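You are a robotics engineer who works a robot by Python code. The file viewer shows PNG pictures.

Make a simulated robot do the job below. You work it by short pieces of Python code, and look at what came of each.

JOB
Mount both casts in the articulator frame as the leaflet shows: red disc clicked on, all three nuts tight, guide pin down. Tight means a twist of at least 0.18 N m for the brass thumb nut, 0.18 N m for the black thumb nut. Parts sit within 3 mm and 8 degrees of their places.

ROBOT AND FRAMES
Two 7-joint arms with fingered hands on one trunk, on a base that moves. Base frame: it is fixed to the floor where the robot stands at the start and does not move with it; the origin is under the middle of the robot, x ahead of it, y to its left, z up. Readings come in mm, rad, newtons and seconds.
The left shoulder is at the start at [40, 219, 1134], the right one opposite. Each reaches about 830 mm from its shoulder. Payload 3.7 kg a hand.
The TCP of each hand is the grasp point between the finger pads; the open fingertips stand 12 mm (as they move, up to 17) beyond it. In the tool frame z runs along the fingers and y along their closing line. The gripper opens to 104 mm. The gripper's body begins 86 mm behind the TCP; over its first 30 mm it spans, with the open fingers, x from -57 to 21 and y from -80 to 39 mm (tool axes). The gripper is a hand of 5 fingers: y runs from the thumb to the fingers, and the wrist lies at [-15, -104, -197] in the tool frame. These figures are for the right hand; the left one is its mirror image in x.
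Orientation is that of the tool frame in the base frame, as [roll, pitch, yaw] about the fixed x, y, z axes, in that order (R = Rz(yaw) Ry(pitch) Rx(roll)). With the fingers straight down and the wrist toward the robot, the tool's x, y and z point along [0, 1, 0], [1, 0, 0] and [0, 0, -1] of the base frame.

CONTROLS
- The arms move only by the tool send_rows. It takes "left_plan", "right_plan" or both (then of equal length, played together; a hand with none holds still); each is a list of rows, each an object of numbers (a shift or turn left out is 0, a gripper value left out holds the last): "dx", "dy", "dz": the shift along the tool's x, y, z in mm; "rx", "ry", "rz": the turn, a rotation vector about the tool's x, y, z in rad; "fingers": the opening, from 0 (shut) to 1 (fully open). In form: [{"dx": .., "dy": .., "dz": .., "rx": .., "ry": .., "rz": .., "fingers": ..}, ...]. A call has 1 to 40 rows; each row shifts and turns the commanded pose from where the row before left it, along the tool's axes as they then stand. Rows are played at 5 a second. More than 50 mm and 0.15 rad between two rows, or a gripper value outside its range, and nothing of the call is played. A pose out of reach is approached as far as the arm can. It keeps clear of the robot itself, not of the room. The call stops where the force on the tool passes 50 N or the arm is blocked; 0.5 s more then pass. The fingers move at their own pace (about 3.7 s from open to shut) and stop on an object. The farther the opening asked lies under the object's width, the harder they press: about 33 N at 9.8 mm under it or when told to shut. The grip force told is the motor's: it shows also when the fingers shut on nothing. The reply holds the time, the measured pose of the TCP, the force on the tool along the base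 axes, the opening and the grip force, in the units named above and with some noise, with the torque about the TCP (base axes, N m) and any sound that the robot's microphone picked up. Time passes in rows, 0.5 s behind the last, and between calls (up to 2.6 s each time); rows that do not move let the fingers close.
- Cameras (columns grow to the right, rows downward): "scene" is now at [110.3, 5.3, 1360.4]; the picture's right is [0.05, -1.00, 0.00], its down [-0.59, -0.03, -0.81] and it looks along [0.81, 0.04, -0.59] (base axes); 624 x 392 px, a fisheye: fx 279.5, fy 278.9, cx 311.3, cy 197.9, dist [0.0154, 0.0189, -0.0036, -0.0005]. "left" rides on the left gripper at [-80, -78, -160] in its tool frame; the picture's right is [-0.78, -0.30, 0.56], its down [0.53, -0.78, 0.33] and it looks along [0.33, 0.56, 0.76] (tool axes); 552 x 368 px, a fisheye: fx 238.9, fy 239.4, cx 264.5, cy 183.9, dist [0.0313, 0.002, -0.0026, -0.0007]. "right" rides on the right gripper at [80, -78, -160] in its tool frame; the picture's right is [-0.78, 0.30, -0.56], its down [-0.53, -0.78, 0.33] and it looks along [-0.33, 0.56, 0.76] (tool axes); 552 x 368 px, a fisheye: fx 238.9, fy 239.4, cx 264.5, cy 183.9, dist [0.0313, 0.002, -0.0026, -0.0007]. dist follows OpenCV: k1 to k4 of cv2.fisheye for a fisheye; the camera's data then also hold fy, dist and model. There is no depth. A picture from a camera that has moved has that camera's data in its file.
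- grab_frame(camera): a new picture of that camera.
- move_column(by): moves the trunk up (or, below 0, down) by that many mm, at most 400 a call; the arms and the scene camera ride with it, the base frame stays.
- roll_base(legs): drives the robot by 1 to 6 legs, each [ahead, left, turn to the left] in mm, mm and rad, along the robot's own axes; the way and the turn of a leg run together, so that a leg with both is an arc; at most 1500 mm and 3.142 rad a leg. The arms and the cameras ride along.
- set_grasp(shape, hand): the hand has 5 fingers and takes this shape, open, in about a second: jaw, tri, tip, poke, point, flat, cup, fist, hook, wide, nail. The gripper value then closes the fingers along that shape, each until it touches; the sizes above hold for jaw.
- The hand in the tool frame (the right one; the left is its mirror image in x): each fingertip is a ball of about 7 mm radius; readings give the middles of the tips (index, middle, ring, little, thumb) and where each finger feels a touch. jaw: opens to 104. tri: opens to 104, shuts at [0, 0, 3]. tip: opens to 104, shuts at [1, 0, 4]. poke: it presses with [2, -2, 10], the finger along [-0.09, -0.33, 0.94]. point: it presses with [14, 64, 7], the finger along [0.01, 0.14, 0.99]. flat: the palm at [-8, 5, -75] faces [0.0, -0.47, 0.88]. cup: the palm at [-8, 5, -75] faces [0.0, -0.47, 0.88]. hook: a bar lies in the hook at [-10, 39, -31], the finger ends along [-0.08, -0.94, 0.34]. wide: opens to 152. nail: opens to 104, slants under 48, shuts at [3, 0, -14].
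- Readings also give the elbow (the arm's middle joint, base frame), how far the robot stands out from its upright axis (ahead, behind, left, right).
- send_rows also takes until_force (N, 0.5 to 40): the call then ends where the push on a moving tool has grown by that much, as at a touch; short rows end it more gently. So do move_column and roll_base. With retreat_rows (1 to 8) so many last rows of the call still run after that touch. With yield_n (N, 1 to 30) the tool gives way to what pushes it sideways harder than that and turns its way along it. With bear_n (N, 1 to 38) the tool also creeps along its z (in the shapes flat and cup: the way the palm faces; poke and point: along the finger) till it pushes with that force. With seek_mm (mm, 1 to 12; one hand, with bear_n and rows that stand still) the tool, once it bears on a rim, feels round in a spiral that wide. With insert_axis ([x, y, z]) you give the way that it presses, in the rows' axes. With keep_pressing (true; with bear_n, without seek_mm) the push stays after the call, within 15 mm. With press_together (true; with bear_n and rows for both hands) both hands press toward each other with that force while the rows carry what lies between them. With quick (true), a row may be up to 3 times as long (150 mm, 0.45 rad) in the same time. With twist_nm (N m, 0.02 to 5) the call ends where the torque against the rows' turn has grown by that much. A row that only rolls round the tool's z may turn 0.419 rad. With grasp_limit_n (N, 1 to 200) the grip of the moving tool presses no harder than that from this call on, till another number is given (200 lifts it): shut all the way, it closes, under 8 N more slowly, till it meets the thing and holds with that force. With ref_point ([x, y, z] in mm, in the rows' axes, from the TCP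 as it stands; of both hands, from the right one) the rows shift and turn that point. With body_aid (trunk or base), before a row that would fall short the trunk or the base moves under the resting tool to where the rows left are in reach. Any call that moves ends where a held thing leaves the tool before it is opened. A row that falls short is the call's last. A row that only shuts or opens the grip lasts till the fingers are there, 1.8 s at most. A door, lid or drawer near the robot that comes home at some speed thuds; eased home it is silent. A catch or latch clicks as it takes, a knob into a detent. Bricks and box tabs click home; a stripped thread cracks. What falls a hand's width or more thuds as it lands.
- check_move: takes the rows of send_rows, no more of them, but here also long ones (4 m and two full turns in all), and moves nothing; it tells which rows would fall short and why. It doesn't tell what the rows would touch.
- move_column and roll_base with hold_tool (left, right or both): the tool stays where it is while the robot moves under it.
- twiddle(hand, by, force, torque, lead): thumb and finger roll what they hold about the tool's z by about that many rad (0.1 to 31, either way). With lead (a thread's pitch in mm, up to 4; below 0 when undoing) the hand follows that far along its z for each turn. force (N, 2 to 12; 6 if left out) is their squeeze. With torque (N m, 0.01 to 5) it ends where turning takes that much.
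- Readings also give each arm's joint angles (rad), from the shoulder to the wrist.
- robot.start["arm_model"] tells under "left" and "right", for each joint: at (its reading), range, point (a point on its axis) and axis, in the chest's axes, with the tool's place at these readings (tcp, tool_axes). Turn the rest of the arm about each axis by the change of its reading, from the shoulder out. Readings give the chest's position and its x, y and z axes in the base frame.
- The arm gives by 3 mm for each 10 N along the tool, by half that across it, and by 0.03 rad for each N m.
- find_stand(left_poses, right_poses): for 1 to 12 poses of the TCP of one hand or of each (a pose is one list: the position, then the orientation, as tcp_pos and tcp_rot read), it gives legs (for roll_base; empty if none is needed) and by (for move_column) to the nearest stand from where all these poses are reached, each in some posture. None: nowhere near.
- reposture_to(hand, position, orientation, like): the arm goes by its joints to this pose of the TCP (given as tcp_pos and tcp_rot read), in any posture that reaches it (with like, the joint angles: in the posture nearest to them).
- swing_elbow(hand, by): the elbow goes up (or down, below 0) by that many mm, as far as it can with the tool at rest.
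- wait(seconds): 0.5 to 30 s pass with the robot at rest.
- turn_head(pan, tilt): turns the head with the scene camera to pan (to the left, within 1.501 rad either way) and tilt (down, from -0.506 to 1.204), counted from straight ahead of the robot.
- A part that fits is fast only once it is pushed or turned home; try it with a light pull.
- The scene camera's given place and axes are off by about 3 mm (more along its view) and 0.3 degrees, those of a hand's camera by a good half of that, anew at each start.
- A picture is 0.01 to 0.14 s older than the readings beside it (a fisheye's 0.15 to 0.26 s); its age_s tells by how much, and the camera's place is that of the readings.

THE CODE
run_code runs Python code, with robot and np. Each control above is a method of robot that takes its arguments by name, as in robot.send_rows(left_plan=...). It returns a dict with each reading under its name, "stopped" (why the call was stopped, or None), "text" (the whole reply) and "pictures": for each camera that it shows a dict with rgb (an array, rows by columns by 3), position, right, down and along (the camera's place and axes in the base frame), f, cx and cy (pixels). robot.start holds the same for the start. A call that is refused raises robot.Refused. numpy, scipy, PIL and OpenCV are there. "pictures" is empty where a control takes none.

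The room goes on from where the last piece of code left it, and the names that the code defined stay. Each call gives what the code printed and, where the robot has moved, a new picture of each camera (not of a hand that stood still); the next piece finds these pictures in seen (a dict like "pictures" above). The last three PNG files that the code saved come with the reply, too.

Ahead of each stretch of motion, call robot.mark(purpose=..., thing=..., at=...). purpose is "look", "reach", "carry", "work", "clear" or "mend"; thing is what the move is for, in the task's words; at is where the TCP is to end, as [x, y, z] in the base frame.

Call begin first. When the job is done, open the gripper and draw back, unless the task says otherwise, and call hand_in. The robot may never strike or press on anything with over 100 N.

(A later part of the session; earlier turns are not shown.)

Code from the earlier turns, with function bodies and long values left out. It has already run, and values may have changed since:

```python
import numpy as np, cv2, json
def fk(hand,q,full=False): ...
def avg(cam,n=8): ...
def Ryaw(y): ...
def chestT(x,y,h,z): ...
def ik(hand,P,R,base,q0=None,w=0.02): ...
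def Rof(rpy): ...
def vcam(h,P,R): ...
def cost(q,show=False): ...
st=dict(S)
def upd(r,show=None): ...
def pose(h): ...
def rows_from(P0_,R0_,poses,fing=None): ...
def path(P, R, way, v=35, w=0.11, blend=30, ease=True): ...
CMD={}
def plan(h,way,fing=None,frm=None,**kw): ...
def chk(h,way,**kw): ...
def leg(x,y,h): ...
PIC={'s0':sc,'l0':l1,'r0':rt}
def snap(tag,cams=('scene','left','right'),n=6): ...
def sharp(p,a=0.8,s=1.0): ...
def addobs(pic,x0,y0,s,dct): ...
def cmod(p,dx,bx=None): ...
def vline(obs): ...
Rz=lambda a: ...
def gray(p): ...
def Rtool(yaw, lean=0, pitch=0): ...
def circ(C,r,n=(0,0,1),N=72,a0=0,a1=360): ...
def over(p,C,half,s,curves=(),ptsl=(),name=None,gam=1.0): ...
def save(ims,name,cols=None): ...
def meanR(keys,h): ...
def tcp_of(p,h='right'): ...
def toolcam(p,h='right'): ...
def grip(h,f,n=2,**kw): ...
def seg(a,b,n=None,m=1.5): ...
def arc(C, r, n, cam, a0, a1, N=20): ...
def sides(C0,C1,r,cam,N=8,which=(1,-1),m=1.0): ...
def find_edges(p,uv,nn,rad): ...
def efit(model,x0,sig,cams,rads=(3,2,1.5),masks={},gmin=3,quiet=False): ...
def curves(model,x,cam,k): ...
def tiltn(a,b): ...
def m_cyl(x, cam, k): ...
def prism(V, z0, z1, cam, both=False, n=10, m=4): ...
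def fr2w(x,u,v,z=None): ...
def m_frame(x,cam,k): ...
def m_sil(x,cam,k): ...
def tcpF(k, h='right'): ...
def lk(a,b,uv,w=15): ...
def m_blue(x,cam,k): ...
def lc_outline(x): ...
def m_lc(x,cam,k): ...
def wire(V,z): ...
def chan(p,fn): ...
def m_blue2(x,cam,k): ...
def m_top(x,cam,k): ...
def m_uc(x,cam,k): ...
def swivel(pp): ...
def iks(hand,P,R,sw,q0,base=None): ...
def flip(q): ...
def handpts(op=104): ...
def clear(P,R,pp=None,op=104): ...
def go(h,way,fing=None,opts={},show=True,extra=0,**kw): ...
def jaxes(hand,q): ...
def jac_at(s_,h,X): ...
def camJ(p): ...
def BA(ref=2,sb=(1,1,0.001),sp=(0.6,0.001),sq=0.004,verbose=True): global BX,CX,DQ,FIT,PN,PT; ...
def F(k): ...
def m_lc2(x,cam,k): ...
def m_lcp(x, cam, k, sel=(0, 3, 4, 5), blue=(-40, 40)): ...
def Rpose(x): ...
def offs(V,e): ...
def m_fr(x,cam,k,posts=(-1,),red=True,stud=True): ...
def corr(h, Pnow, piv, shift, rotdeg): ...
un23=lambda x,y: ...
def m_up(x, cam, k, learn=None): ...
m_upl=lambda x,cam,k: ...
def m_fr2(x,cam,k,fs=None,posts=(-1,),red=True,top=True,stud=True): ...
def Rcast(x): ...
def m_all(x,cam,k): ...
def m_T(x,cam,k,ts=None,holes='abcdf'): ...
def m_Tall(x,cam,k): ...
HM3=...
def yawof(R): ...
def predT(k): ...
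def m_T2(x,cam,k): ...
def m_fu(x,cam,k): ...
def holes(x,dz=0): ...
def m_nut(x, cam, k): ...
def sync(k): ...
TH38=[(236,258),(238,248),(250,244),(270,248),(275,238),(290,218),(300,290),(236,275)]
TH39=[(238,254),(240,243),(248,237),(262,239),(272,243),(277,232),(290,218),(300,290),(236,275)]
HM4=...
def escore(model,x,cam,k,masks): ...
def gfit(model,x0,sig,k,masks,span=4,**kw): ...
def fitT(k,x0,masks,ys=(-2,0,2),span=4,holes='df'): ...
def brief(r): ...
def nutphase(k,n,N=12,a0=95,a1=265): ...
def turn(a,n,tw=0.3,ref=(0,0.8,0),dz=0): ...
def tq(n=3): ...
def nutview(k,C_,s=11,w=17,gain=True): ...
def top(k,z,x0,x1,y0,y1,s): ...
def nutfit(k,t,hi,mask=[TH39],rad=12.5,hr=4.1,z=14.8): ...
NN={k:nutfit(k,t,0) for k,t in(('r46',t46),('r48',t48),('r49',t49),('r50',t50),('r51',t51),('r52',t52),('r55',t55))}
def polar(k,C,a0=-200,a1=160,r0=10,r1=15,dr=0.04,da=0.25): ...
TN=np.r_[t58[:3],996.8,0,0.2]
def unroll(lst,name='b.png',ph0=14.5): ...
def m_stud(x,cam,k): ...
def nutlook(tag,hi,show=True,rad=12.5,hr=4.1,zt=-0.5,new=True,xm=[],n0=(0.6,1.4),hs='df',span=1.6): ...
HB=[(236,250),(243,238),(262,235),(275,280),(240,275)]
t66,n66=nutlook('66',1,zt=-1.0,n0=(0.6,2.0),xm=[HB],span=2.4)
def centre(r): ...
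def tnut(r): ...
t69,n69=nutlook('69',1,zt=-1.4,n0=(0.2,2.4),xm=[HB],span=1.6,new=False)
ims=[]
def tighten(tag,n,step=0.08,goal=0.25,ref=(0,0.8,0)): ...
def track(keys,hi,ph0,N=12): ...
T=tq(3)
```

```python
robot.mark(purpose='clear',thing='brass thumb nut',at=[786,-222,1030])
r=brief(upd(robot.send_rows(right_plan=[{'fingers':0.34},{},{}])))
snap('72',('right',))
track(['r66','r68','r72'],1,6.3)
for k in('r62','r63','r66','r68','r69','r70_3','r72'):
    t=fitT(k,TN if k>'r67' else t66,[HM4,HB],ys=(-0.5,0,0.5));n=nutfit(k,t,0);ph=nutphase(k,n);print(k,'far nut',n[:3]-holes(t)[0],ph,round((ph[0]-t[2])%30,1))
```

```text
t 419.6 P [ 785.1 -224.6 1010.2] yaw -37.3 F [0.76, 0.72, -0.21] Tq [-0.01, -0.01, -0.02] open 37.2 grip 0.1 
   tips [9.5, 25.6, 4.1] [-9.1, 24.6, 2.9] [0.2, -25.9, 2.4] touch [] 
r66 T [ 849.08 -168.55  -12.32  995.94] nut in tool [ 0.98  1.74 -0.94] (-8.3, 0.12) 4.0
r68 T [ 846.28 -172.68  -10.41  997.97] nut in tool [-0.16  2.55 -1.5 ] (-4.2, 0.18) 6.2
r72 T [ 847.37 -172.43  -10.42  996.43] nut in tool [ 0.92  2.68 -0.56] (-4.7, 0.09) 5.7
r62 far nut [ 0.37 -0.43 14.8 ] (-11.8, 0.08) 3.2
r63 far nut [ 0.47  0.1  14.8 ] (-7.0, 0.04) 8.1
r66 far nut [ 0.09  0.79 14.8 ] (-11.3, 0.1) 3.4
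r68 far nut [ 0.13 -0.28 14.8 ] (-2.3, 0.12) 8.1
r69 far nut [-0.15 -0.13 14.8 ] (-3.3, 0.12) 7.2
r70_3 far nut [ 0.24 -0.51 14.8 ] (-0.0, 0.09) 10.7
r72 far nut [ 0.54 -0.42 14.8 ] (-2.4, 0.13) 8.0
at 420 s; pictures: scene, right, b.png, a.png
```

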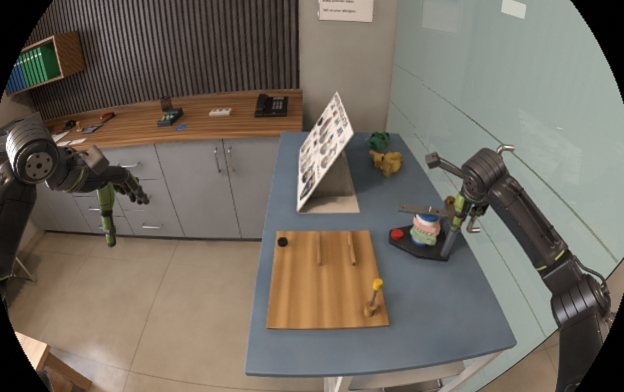

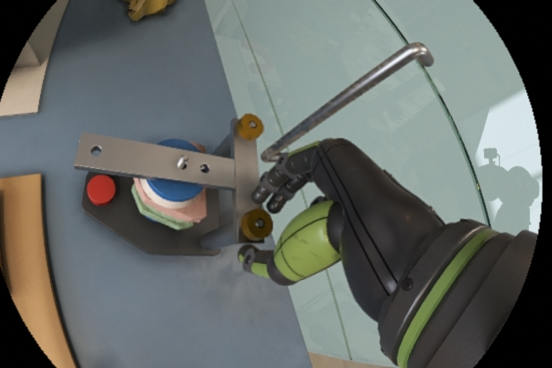

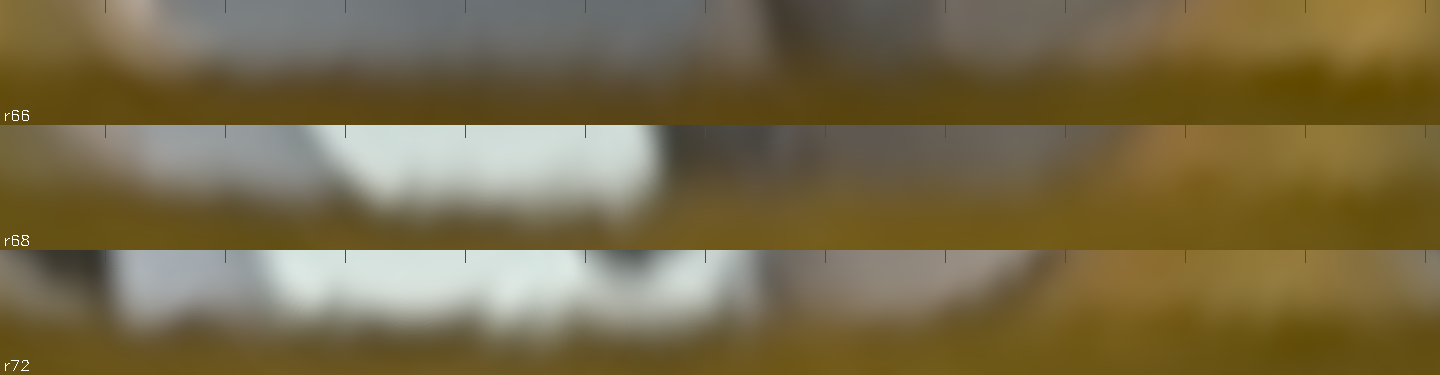

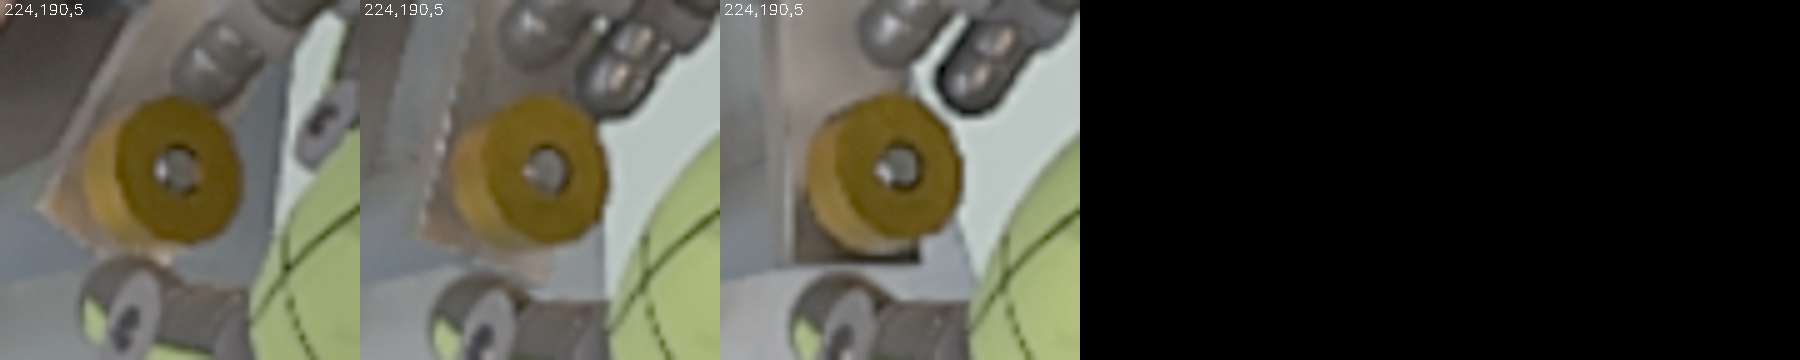

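```python
k='r72';t72=fitT(k,TN,[HM4,HB],ys=(-0.5,0,0.5));TN[:3]=t72[:3];P,R=tcpF(k);CMD['right']=(P,R);Rw=Rtool(10)
H=holes(t72)[0];Pw=H+[0.4,-0.4,13.5]-Rw@[0.2,2.4,0]
robot.mark(purpose='work',thing='brass thumb nut',at=[float(x) for x in Pw])
r=go('right',[(P+[0,0,24],R),(Pw+[0,0,26],Rw),(Pw+[0,0,14],Rw)],v=11,w=0.11,blend=8,extra=3,show=False);brief(r)
snap('73',('right',));k='r73';t73=fitT(k,TN,[HM4],ys=(-0.5,0,0.5));NN[k]=nutfit(k,t73,0);P,R=tcpF(k)
print(t73,R.T@(NN[k][:3]-P),nutphase(k,NN[k]),NN[k][:3]-holes(t73)[0])
over(F(k),P,40,12,curves(m_nut,NN[k],F(k),0),name='a.png',gam=0.7);
```

```text
14 rows; err [-0.04  0.2  -0.48] [-0.02  0.09 -0.08] stopped: None
t 423.2 P [ 881.4 -242.9 1023.6] yaw 9.9 F [-0.01, -0.21, 0.21] Tq [0.02, 0.0, 0.05] open 37.2 grip 0.0 
   tips [9.5, 25.6, 4.1] [-9.1, 24.6, 2.9] [0.2, -25.9, 2.4] touch [] 
[ 846.49 -172.3   -10.69  995.72   -0.01    0.16] [ 0.79  1.6  12.21] (-3.0, 0.09) [ 0.41 -0.7  14.8 ]
at 423 s; pictures: scene, right, a.png
```

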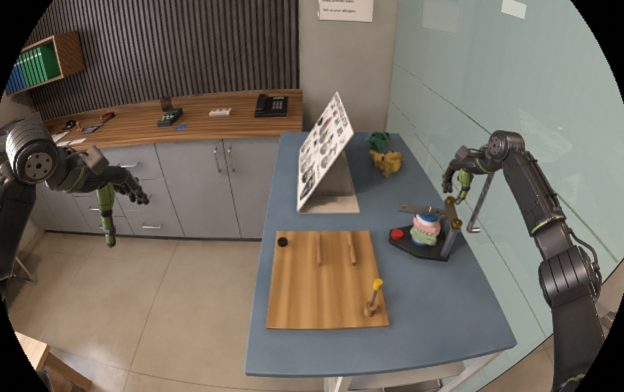

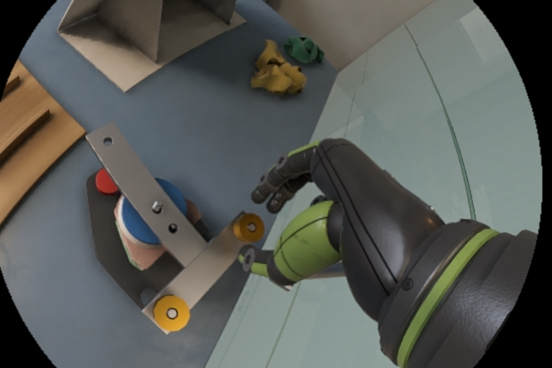

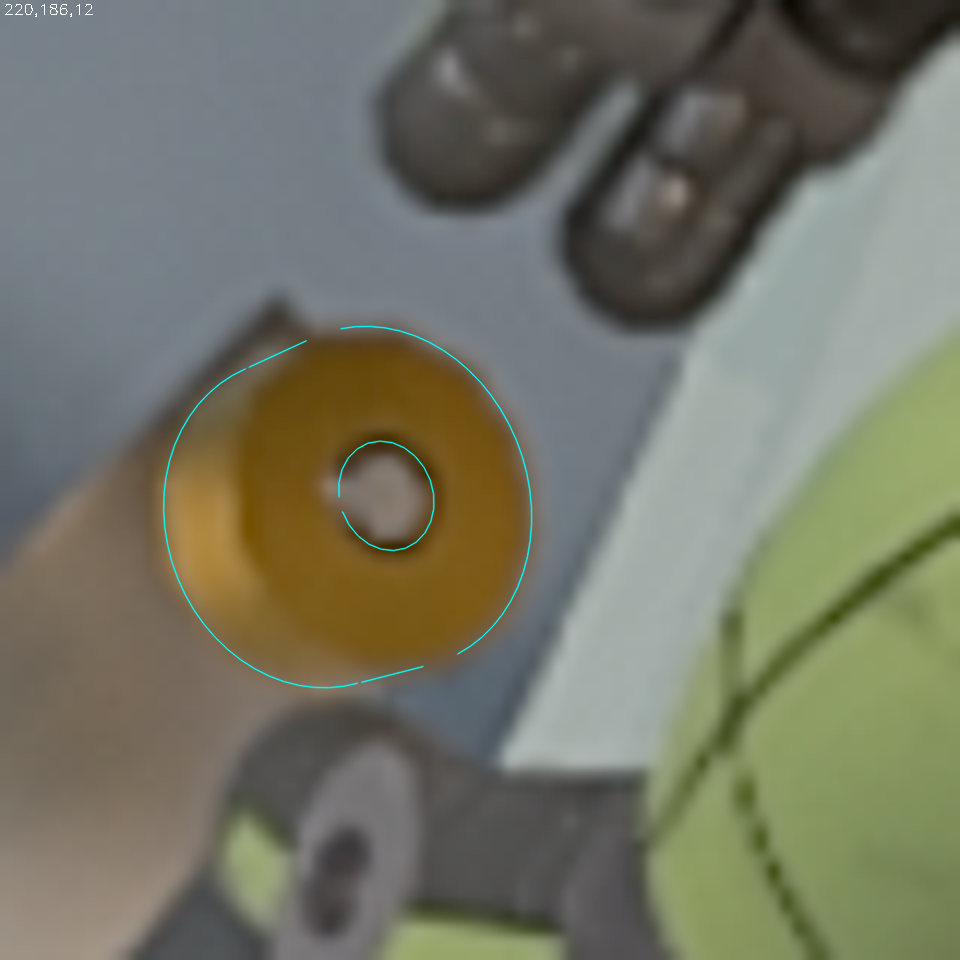

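```python
CMD['right']=(P,Rw);Pw=NN[k][:3]-Rw@[0.1,2.4,-1.5]
r=go('right',[(Pw,Rw)],v=4,extra=3,opts=dict(until_force=4),show=False);brief(r)
snap('74',('right',));k='r74';t74=fitT(k,TN,[HM4],ys=(0,));NN[k]=nutfit(k,t74,0);P,R=tcpF(k);nt=R.T@(NN[k][:3]-P);print(nt,nutphase(k,NN[k]))
e=nt-[0.1,2.4,-1.5]
if np.abs(e).max()<2:
    r=brief(upd(robot.send_rows(right_plan=[{'dx':float(e[0]),'dy':float(e[1]),'dz':float(e[2]*0.7),'fingers':0.26},{'fingers':0.085},{},{},{},{}],grasp_limit_n=24)));print(tnut(r))
    snap('75',('right',));track(['r74','r75'],0,7.5)
```

```text
6 rows; err [-0.22  0.24  1.17] [-0.02  0.09 -0.19] stopped: None
t 425.2 P [ 880.  -243.1 1010.4] yaw 9.8 F [0.25, 0.18, 0.03] Tq [-0.01, 0.01, 0.02] open 37.2 grip 0.1 
   tips [9.5, 25.6, 4.1] [-9.1, 24.6, 2.9] [0.2, -25.9, 2.4] touch [] 
[-0.02  1.86 -1.62] (0.7, 0.1)
t 427.7 P [ 879.6 -243.4 1009.1] yaw 9.8 F [-0.26, -0.51, 0.07] Tq [0.0, -0.04, -0.02] open 21.2 grip 16.8 
   tips [7.6, 18.0, 4.1] [-8.2, 15.3, 3.4] [0.3, -15.0, 2.1] touch [[6.6, 13.4, 4.2], [-6.3, 11.9, 3.3], [1.9, -9.9, 2.6]] 
(np.float64(-0.01990053946116659), array([-0.46, -0.34, -0.07]), array([2.22, 1.88]), array([ 18.45, -37.84,  -6.5 ]))
r74 T [ 846.82 -172.04  -10.67  996.3 ] nut in tool [-0.    1.85 -1.62] (0.6, 0.1) 11.3
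r75 T [ 845.44 -171.74  -10.6   995.9 ] nut in tool [ 0.34  3.05 -2.02] (-3.2, 0.1) 7.4
at 428 s; pictures: scene, right, b.png, a.png
```

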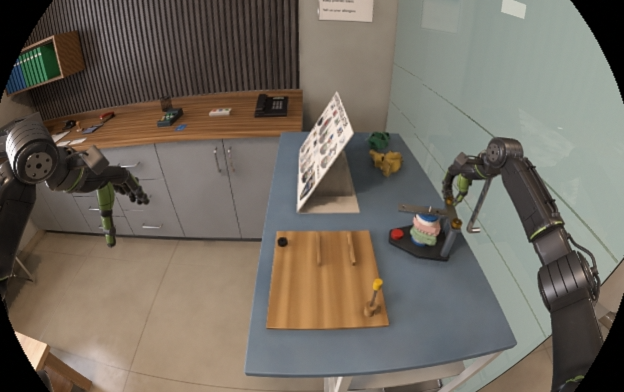

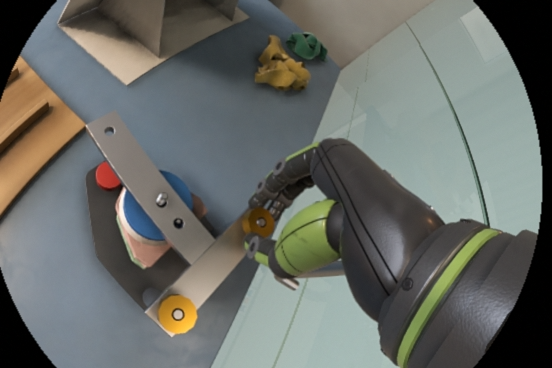

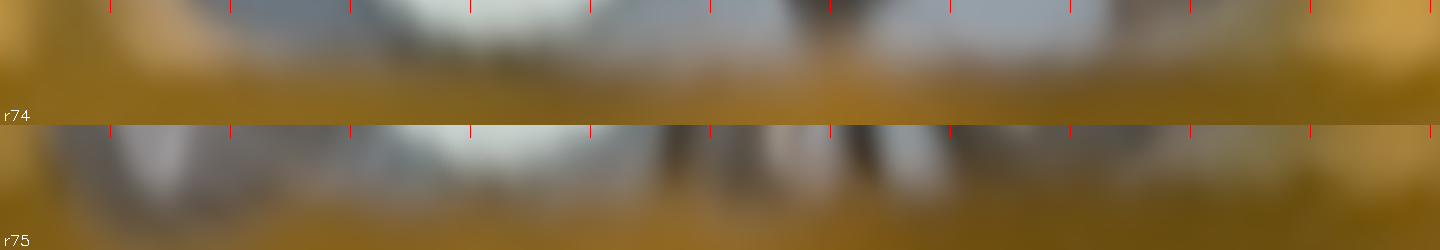

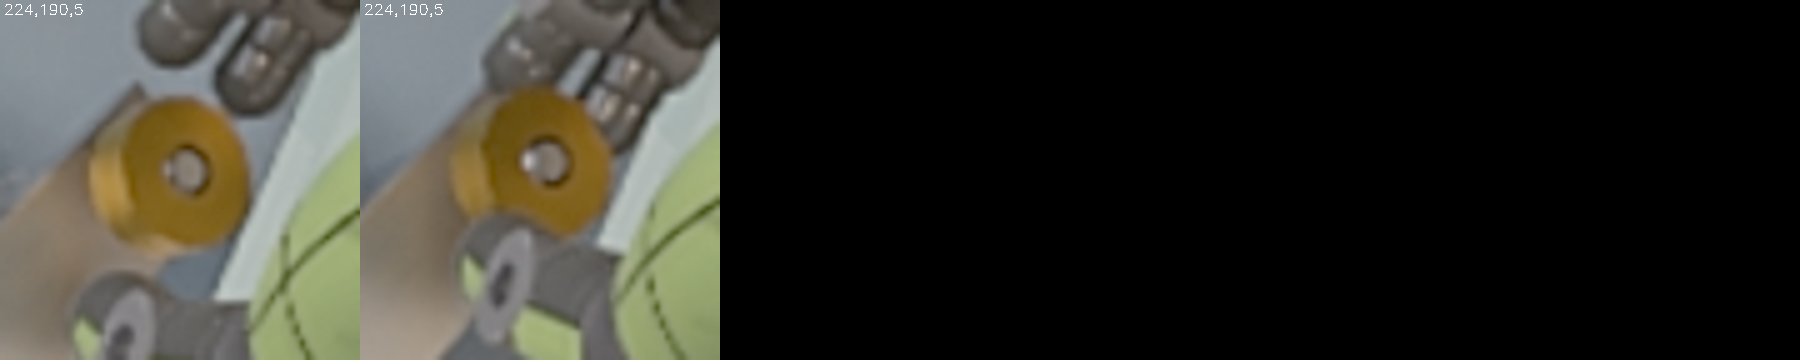

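```python
tighten('76',4,goal=0.235)
track(['r75']+[k for k in PIC if k.startswith('r76_')],0,7.5)
```

```text
0 yaw 5.5 Tz 0.04 Tnut 0.041 Ftool [-0.82 -0.2   1.95] c [1.37 1.43] grip 20.3 tips [8.7, 16.6, 4.2] [-8.2, 15.3, 3.4] [-0.6, -15.3, 1.5]  
1 yaw 0.9 Tz 0.1 Tnut 0.1 Ftool [-1.23 -0.6   1.9 ] c [2.06 1.35] grip 24.0 tips [8.8, 17.3, 3.8] [-8.2, 15.3, 3.4] [-1.9, -15.5, 1.5]  
2 yaw -3.7 Tz 0.2 Tnut 0.2 Ftool [-0.91 -1.01  2.3 ] c [0.81 1.1 ] grip 24.1 tips [8.8, 15.9, 3.7] [-8.2, 15.3, 3.4] [-1.9, -15.5, 1.5]  
3 yaw -7.9 Tz 0.29 Tnut 0.29 Ftool [-0.77 -1.1   2.34] c [0.81 1.1 ] grip 23.9 tips [8.8, 15.9, 3.7] [-8.2, 15.3, 3.4] [-1.9, -15.5, 1.5]  
r75 T [ 845.44 -171.74  -10.6   995.9 ] nut in tool [ 0.34  3.05 -2.02] (-3.2, 0.1) 7.4
r76_0 T [ 847.61 -171.76  -10.53  995.77] nut in tool [ 0.5   2.63 -1.82] (-3.4, 0.06) 7.1
r76_1 T [ 845.98 -172.4   -10.53  996.6 ] nut in tool [ 0.5  3.3 -1.9] (0.3, 0.15) 10.8
r76_2 T [ 847.15 -171.64  -10.57  997.04] nut in tool [ 0.6   3.62 -1.85] (-3.6, 0.23) 7.0
r76_3 T [ 845.68 -172.98  -10.62  996.06] nut in tool [ 0.99  3.28 -1.7 ] (-6.7, 0.18) 3.9
at 432 s; pictures: scene, right, b.png, a.png
```

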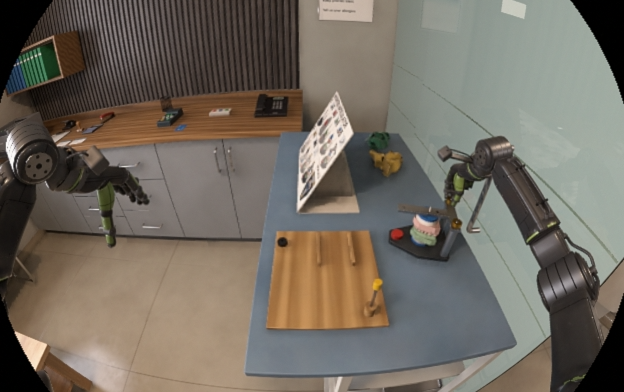

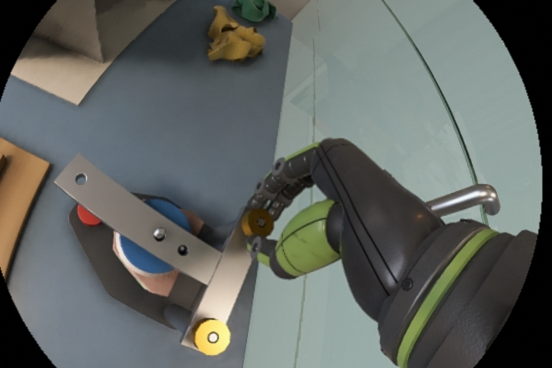

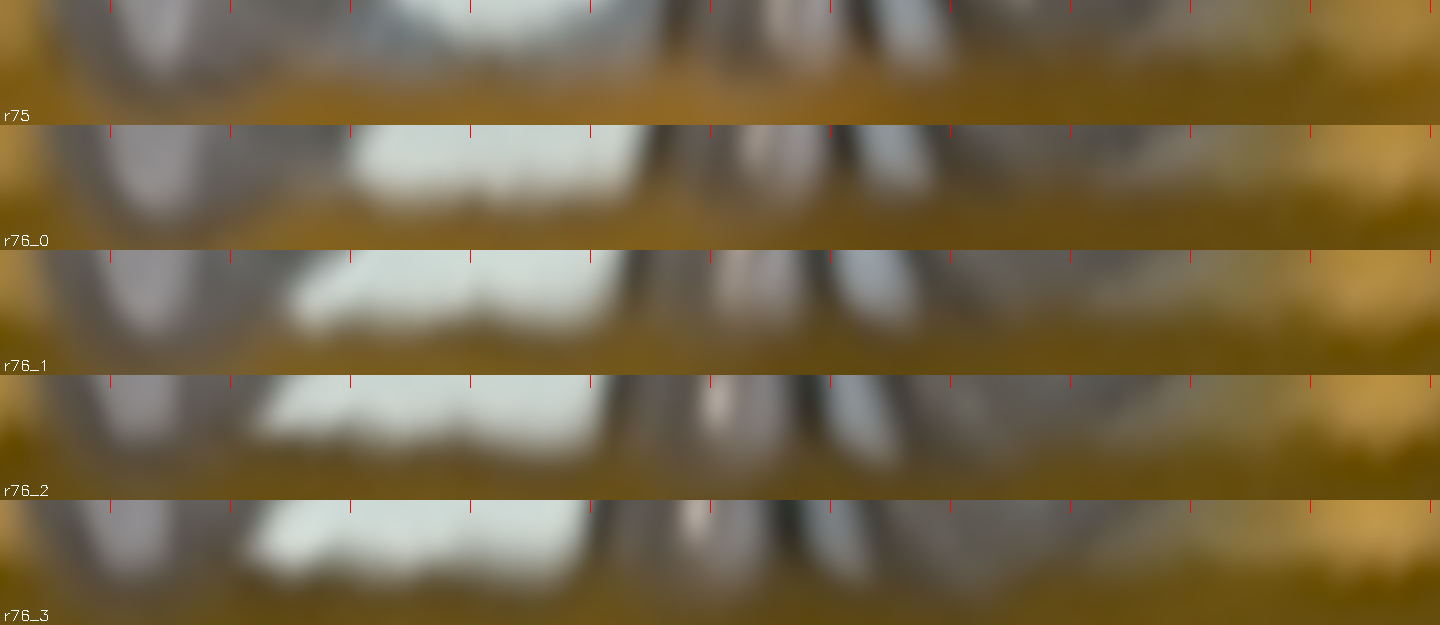

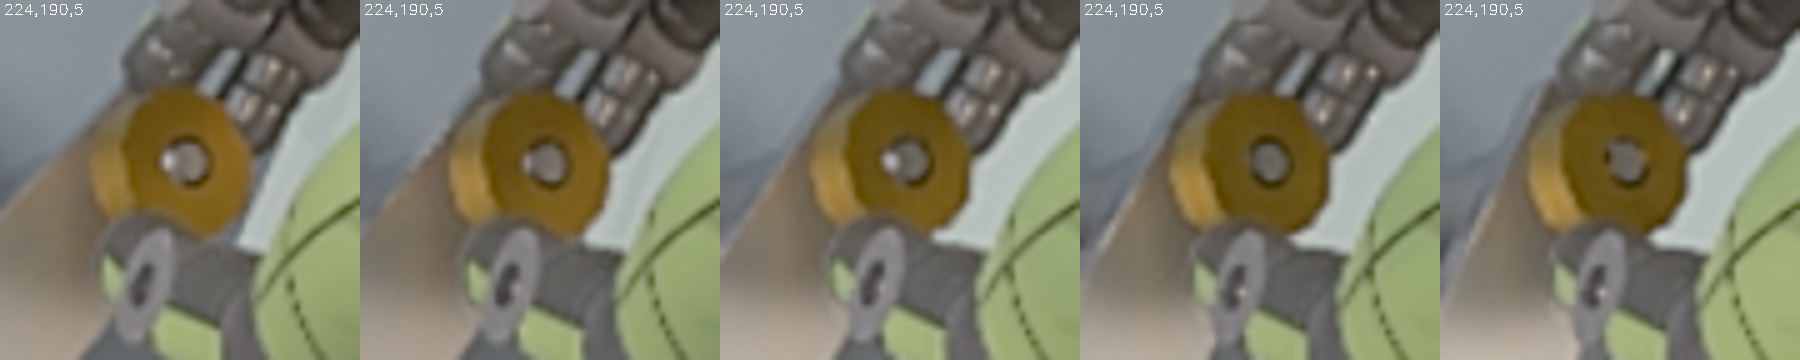

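```python
T=tq(2);snap('77',('right',))
robot.mark(purpose='clear',thing='brass thumb nut',at=[878,-238,1040])
r=brief(upd(robot.send_rows(right_plan=[{'fingers':0.34},{},{}])))
snap('78',('right',))
track(['r73','r74','r76_3','r77','r78'],0,7.5)
for k in('r73','r74','r76_1','r76_3','r78'):
    t=fitT(k,TN,[HM4,HB],ys=(0,));n=nutfit(k,t,1);ph=nutphase(k,n);print(k,'near nut',n[:3]-holes(t)[1],ph,round((ph[0]-t[2])%30,1))
```

```text
Tz [0.3  0.04] mean 0.17 F [ 0.04 -0.04 -1.85]
t 434.9 P [ 881.9 -240.9 1010.7] yaw -8.2 F [2.53, 0.48, 0.39] Tq [0.0, 0.0, 0.0] open 35.4 grip 0.0 
   tips [8.1, 25.0, 3.6] [-9.3, 25.5, 3.3] [-0.6, -27.0, 3.0] touch [] 
r73 T [ 846.49 -172.3   -10.68  995.72] nut in tool [ 0.83  1.68 12.21] (-2.9, 0.09) 7.8
r74 T [ 846.82 -172.04  -10.67  996.3 ] nut in tool [-0.    1.85 -1.62] (0.6, 0.1) 11.3
r76_3 T [ 845.68 -172.98  -10.62  996.06] nut in tool [ 0.99  3.28 -1.7 ] (-6.7, 0.18) 3.9
r77 T [ 849.54 -171.08  -10.88  996.64] nut in tool [-0.42  1.85 -2.03] (-2.3, 0.13) 8.6
r78 T [ 845.44 -174.03  -12.55  996.82] nut in tool [-4.39 -0.57  0.24] (-4.6, 0.1) 7.9
r73 near nut [ 0.3  -0.98 14.81] (-6.8, 0.15) 3.9
r74 near nut [ 0.22 -1.2  14.8 ] (-5.0, 0.14) 5.7
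r76_1 near nut [ 0.37 -0.9  14.81] (-5.9, 0.16) 4.6
r76_3 near nut [ 0.4  -1.12 14.81] (-6.0, 0.16) 4.6
r78 near nut [ 0.55 -1.11 14.8 ] (-7.0, 0.17) 5.6
at 435 s; pictures: scene, right, b.png, a.png
```

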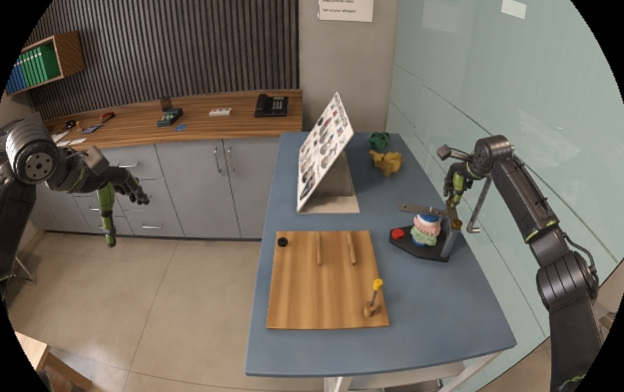

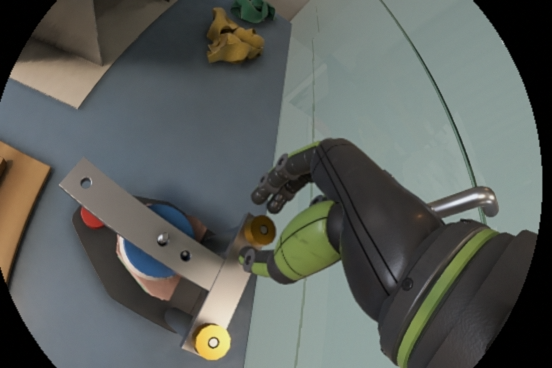

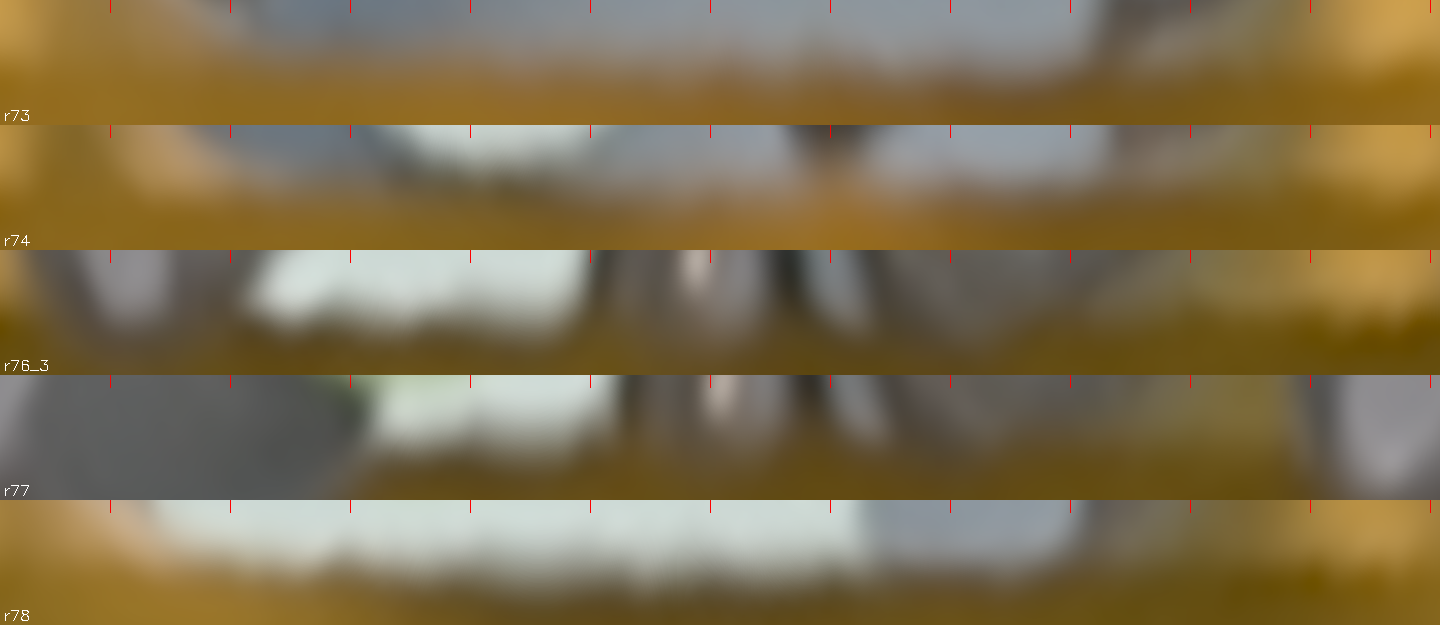

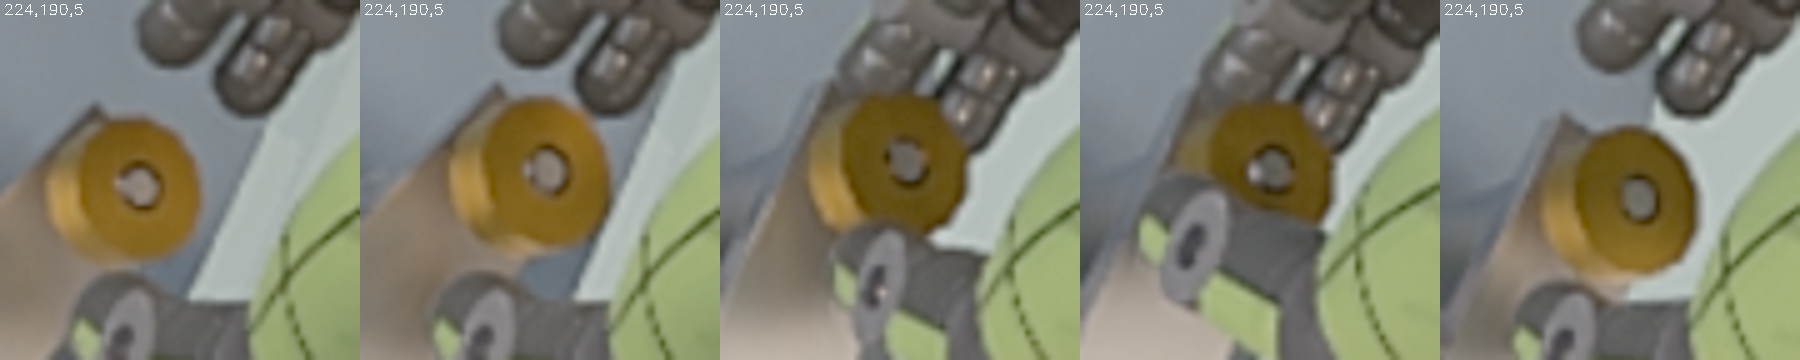

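```python
t78=fitT('r78',np.r_[845.4,-174,-12.5,996.8,0,0.2],[HM4,HB],ys=(0,));TN[:3]=t78[:3];print(t78)
def m_oct(x,cam,k,N=8): # top centre, corner radius, height, tilt, hole radius, phase
    C=x[:3];n=tiltn(x[5],x[6]);e1=np.cross([0,1.,0],n);e1/=np.linalg.norm(e1);e2=np.cross(n,e1)
    A=np.radians(x[8]+np.arange(N+1)*360/N);V=C+x[3]*(np.cos(A)[:,None]*e1+np.sin(A)[:,None]*e2);E=[]
    d0=cam['position']-C;az=np.arctan2(d0[1],d0[0])
    for i in range(N): E.append(seg(V[i],V[i+1],6,1.0))
    i0=int(np.floor((az-np.radians(OCT0))/(2*np.pi/N)))
    for i in(i0-1,i0,i0+1): E.append(seg(V[i%N]-n*x[4],V[i%N+1]-n*x[4],6,1.0))
    return E+[arc(C,x[7],n,cam,0,345,16)]
ims=[];NB0=np.array([823,208,902.3])
for k in('r13','r24','r29','r30','r59','r7'):
    mk=[HM3] if k=='r59' else [];c=[]
    for ph in range(0,45,5):
        OCT0=ph;x=gfit(m_oct,np.r_[NB0,13.5,10,0,0,3,ph],[2,2,.3,1,1.5,.01,.01,.5,4],k,mk,quiet=True,span=2.4);c.append((escore(m_oct,x,F(k),k,mk),x))
    s,x=max(c,key=lambda a:a[0]);OCT0=x[8];print(k,s,x);ims.append(over(F(k),NB0-[0,0,5],22,13,curves(m_oct,x,F(k),0),gam=0.55))
save(ims,'a.png',3)
```

```text
[ 845.4  -174.1   -12.58  996.84    0.08    0.03]
r13 3057.0244 [821.78 208.55 902.3   13.88  10.49  -0.    -0.     2.69   6.05]
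r24 2867.691 [823.85 208.21 902.3   13.98  10.53   0.    -0.     2.64   5.19]
r29 2962.0457 [823.03 207.91 902.3   13.95  10.75  -0.     0.     2.9   -1.28]
r30 2953.8767 [823.41 207.7  902.32  13.97  10.85  -0.     0.     3.    43.18]
r59 1252.598 [822.76 208.13 902.31  13.63  10.62  -0.    -0.     3.28  38.77]
r7 2306.1748 [827.92 209.18 902.46  14.     9.08   0.     0.     2.87  10.24]
at 435 s; pictures: a.png
```

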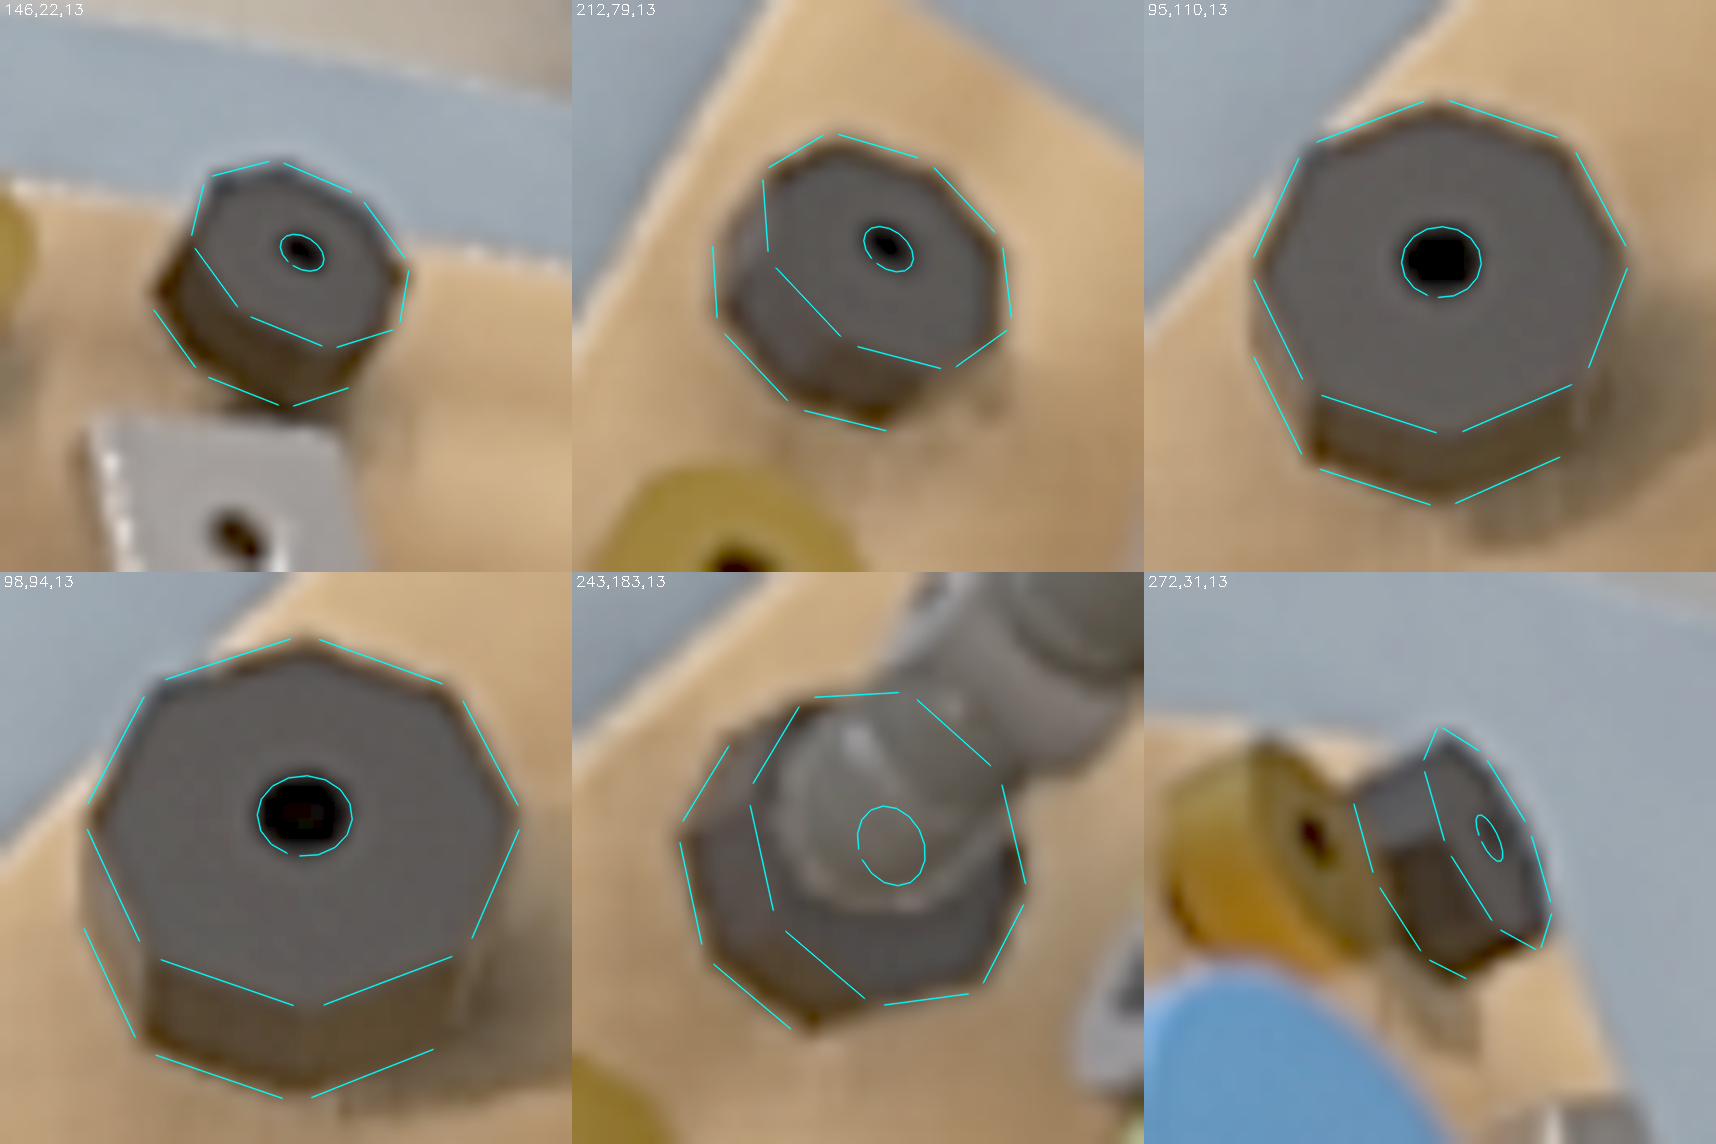

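```python
sync('r78');P,R=CMD['right'];Rn=Rtool(15)
print(clear(NB0+[0,0,0],Rn),clear(NB0+[0,0,110],Rn))
r=go('right',[(P+[-1.5,-1,22],R),(P+[-8,15,38],Rtool(-5))],v=10,blend=10,show=False);brief(r)
robot.mark(purpose='reach',thing='black thumb nut',at=[float(x) for x in NB0])
r=brief(upd(robot.set_grasp(shape='tip',hand='right')))
r=go('right',[((845,-100,1055),Rtool(3)),(NB0+[-3,-15,110],Rn),(NB0+[0,0,32],Rn)],fing=0.37,v=28,blend=50,extra=3,show=False);brief(r)
snap('79',('right',));k='r79'
def octfit(k,C,mk,sig=[2,2,.3,.05,.1,.01,.01,.1,4],span=2.4):
    global OCT0;c=[]
    for ph in range(0,45,5):
        OCT0=ph;x=gfit(m_oct,np.r_[C,13.95,10.75,0,0,2.95,ph],sig,k,mk,quiet=True,span=span);OCT0=x[8];c.append((escore(m_oct,x,F(k),k,mk),x))
    s,x=max(c,key=lambda a:a[0]);OCT0=x[8];return x
b79=octfit(k,NB0,[HM3]);P,R=tcpF(k);print(b79,P,R.T@(b79[:3]-P))
over(F(k),NB0+[0,0,10],45,11,curves(m_oct,b79,F(k),0),name='a.png',gam=0.6);
```

```text
{'leaflet': 75, 'pin': 149, 'posts': 327, 'glass': 521, 'handle': 500, 'uc': 49, 'zmin': 890} {'leaflet': 113, 'pin': 216, 'posts': 359, 'glass': 521, 'handle': 502, 'uc': 87, 'zmin': 1000}
7 rows; err [-3.25 -1.64 -0.78] [-0.23 -0.01 -0.37] stopped: None
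t 436.6 P [ 870.  -227.8 1048.5] yaw -5.4 F [0.2, -0.9, -0.3] Tq [-0.02, -0.01, 0.02] open 35.4 grip 0.0 
   tips [8.1, 25.0, 3.6] [-9.3, 25.5, 3.3] [-0.6, -27.0, 3.0] touch [] 
t 437.5 P [ 870.1 -227.9 1048.3] yaw -5.4 F [-0.6, 0.0, 0.9] Tq [0.01, 0.01, 0.02] open 98.1 grip 0.0 
   tips [0.3, 58.5, 3.1] [-8.7, -4.9, -43.5] [0.2, -59.3, 2.2] touch [] 
20 rows; err [-0.2 -1.3 -1.4] [ 0.02  0.16 -0.44] stopped: None
t 442.2 P [822.8 206.7 932.9] yaw 14.6 F [-0.39, -0.19, 0.03] Tq [0.02, -0.01, -0.01] open 39.3 grip 0.0 
   tips [0.0, 26.1, 4.3] [-8.4, -4.1, -46.9] [0.5, -26.6, 3.5] touch [] 
[823.08 208.61 902.3   13.95  10.75  -0.    -0.     2.95  -0.16] [822.97 207.   933.57] [ 1.55  0.6  31.27]
at 442 s; pictures: scene, right, a.png
```

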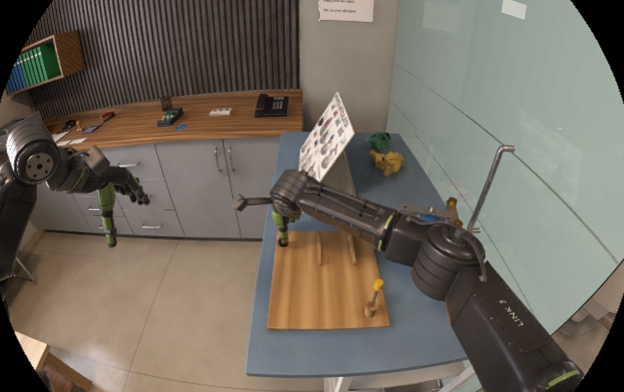

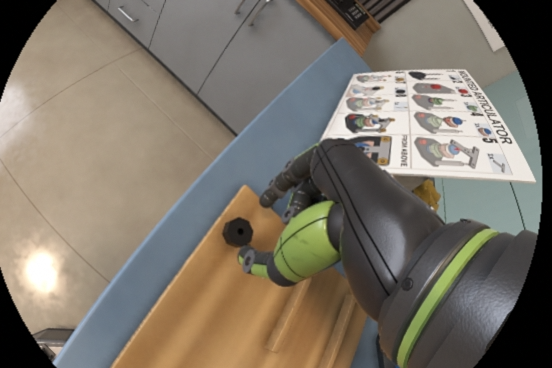

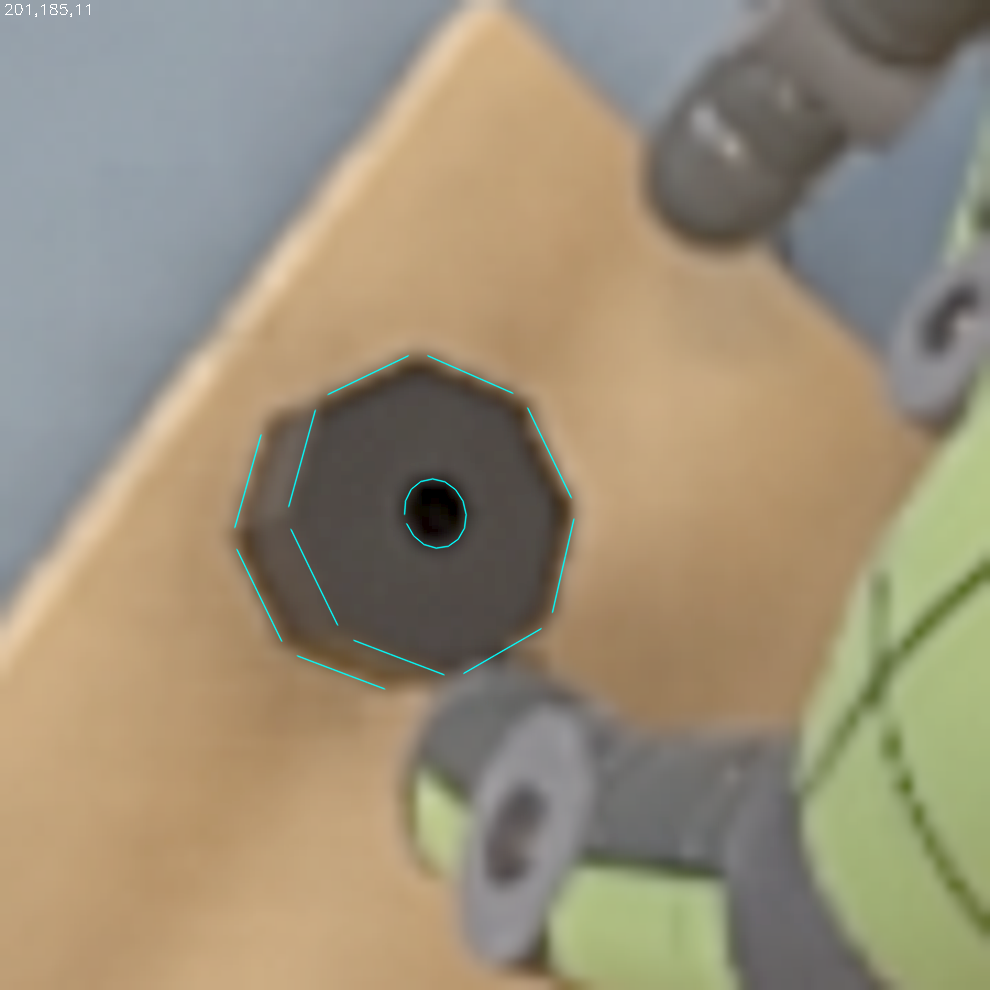

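```python
CMD['right']=(P,R);Rn=Rtool(22);Pn=b79[:3]-Rn@[0.2,1.1,-0.5]
r=go('right',[(Pn,Rn)],v=8,opts=dict(until_force=3.5),extra=3,show=False);brief(r)
snap('80',('right',));k='r80';b80=octfit(k,b79[:3],[TH38]);P,R=tcpF(k);nt=R.T@(b80[:3]-P);print(b80,P,nt)
e=nt-[0.2,1.2,-0.6]
if np.abs(e).max()<2.2 and not r['stopped']:
    r=brief(upd(robot.send_rows(right_plan=[{'dx':float(e[0]*.8),'dy':float(e[1]*.8),'dz':float(e[2]*0.6),'fingers':0.3},{'fingers':0},{},{},{}],grasp_limit_n=10)))
    snap('81',('right',));k='r81';b81=octfit(k,b80[:3],[TH39],sig=[2,2,.5,.05,.1,2,2,.1,4]);P,R=tcpF(k);nt=R.T@(b81[:3]-P);print(b81,P,nt);b80=b81
over(F(k),NB0,40,12,curves(m_oct,b80,F(k),0),name='a.png',gam=0.6);
```

```text
6 rows; err [ 0.17 -0.12 -0.5 ] [-0.09 -0.07 -0.04] stopped: None
t 444.4 P [822.3 207.9 901.3] yaw 22.0 F [0.11, -0.08, -0.12] Tq [-0.02, -0.01, 0.0] open 39.3 grip 0.1 
   tips [0.0, 26.1, 4.3] [-8.4, -4.1, -46.9] [0.5, -26.6, 3.5] touch [] 
[823.4  210.04 902.41  13.98  10.78  -0.     0.     2.99  42.58] [822.75 209.23 901.23] [ 0.51  0.91 -1.18]
t 446.8 P [821.4 208.3 902.7] yaw 22.0 F [0.26, 0.1, -0.02] Tq [0.01, 0.0, -0.02] open 23.5 grip 9.8 
   tips [1.6, 16.6, 4.4] [-8.4, -3.8, -56.6] [-0.4, -18.1, 3.2] touch [[1.6, 13.0, 4.1], [0.4, -13.3, 3.1]] 
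[822.96 207.4  902.5   13.96  10.77   0.78   0.2    2.98  43.21] [821.79 206.71 901.82] [ 0.2   1.34 -0.68]
at 447 s; pictures: scene, right, a.png
```

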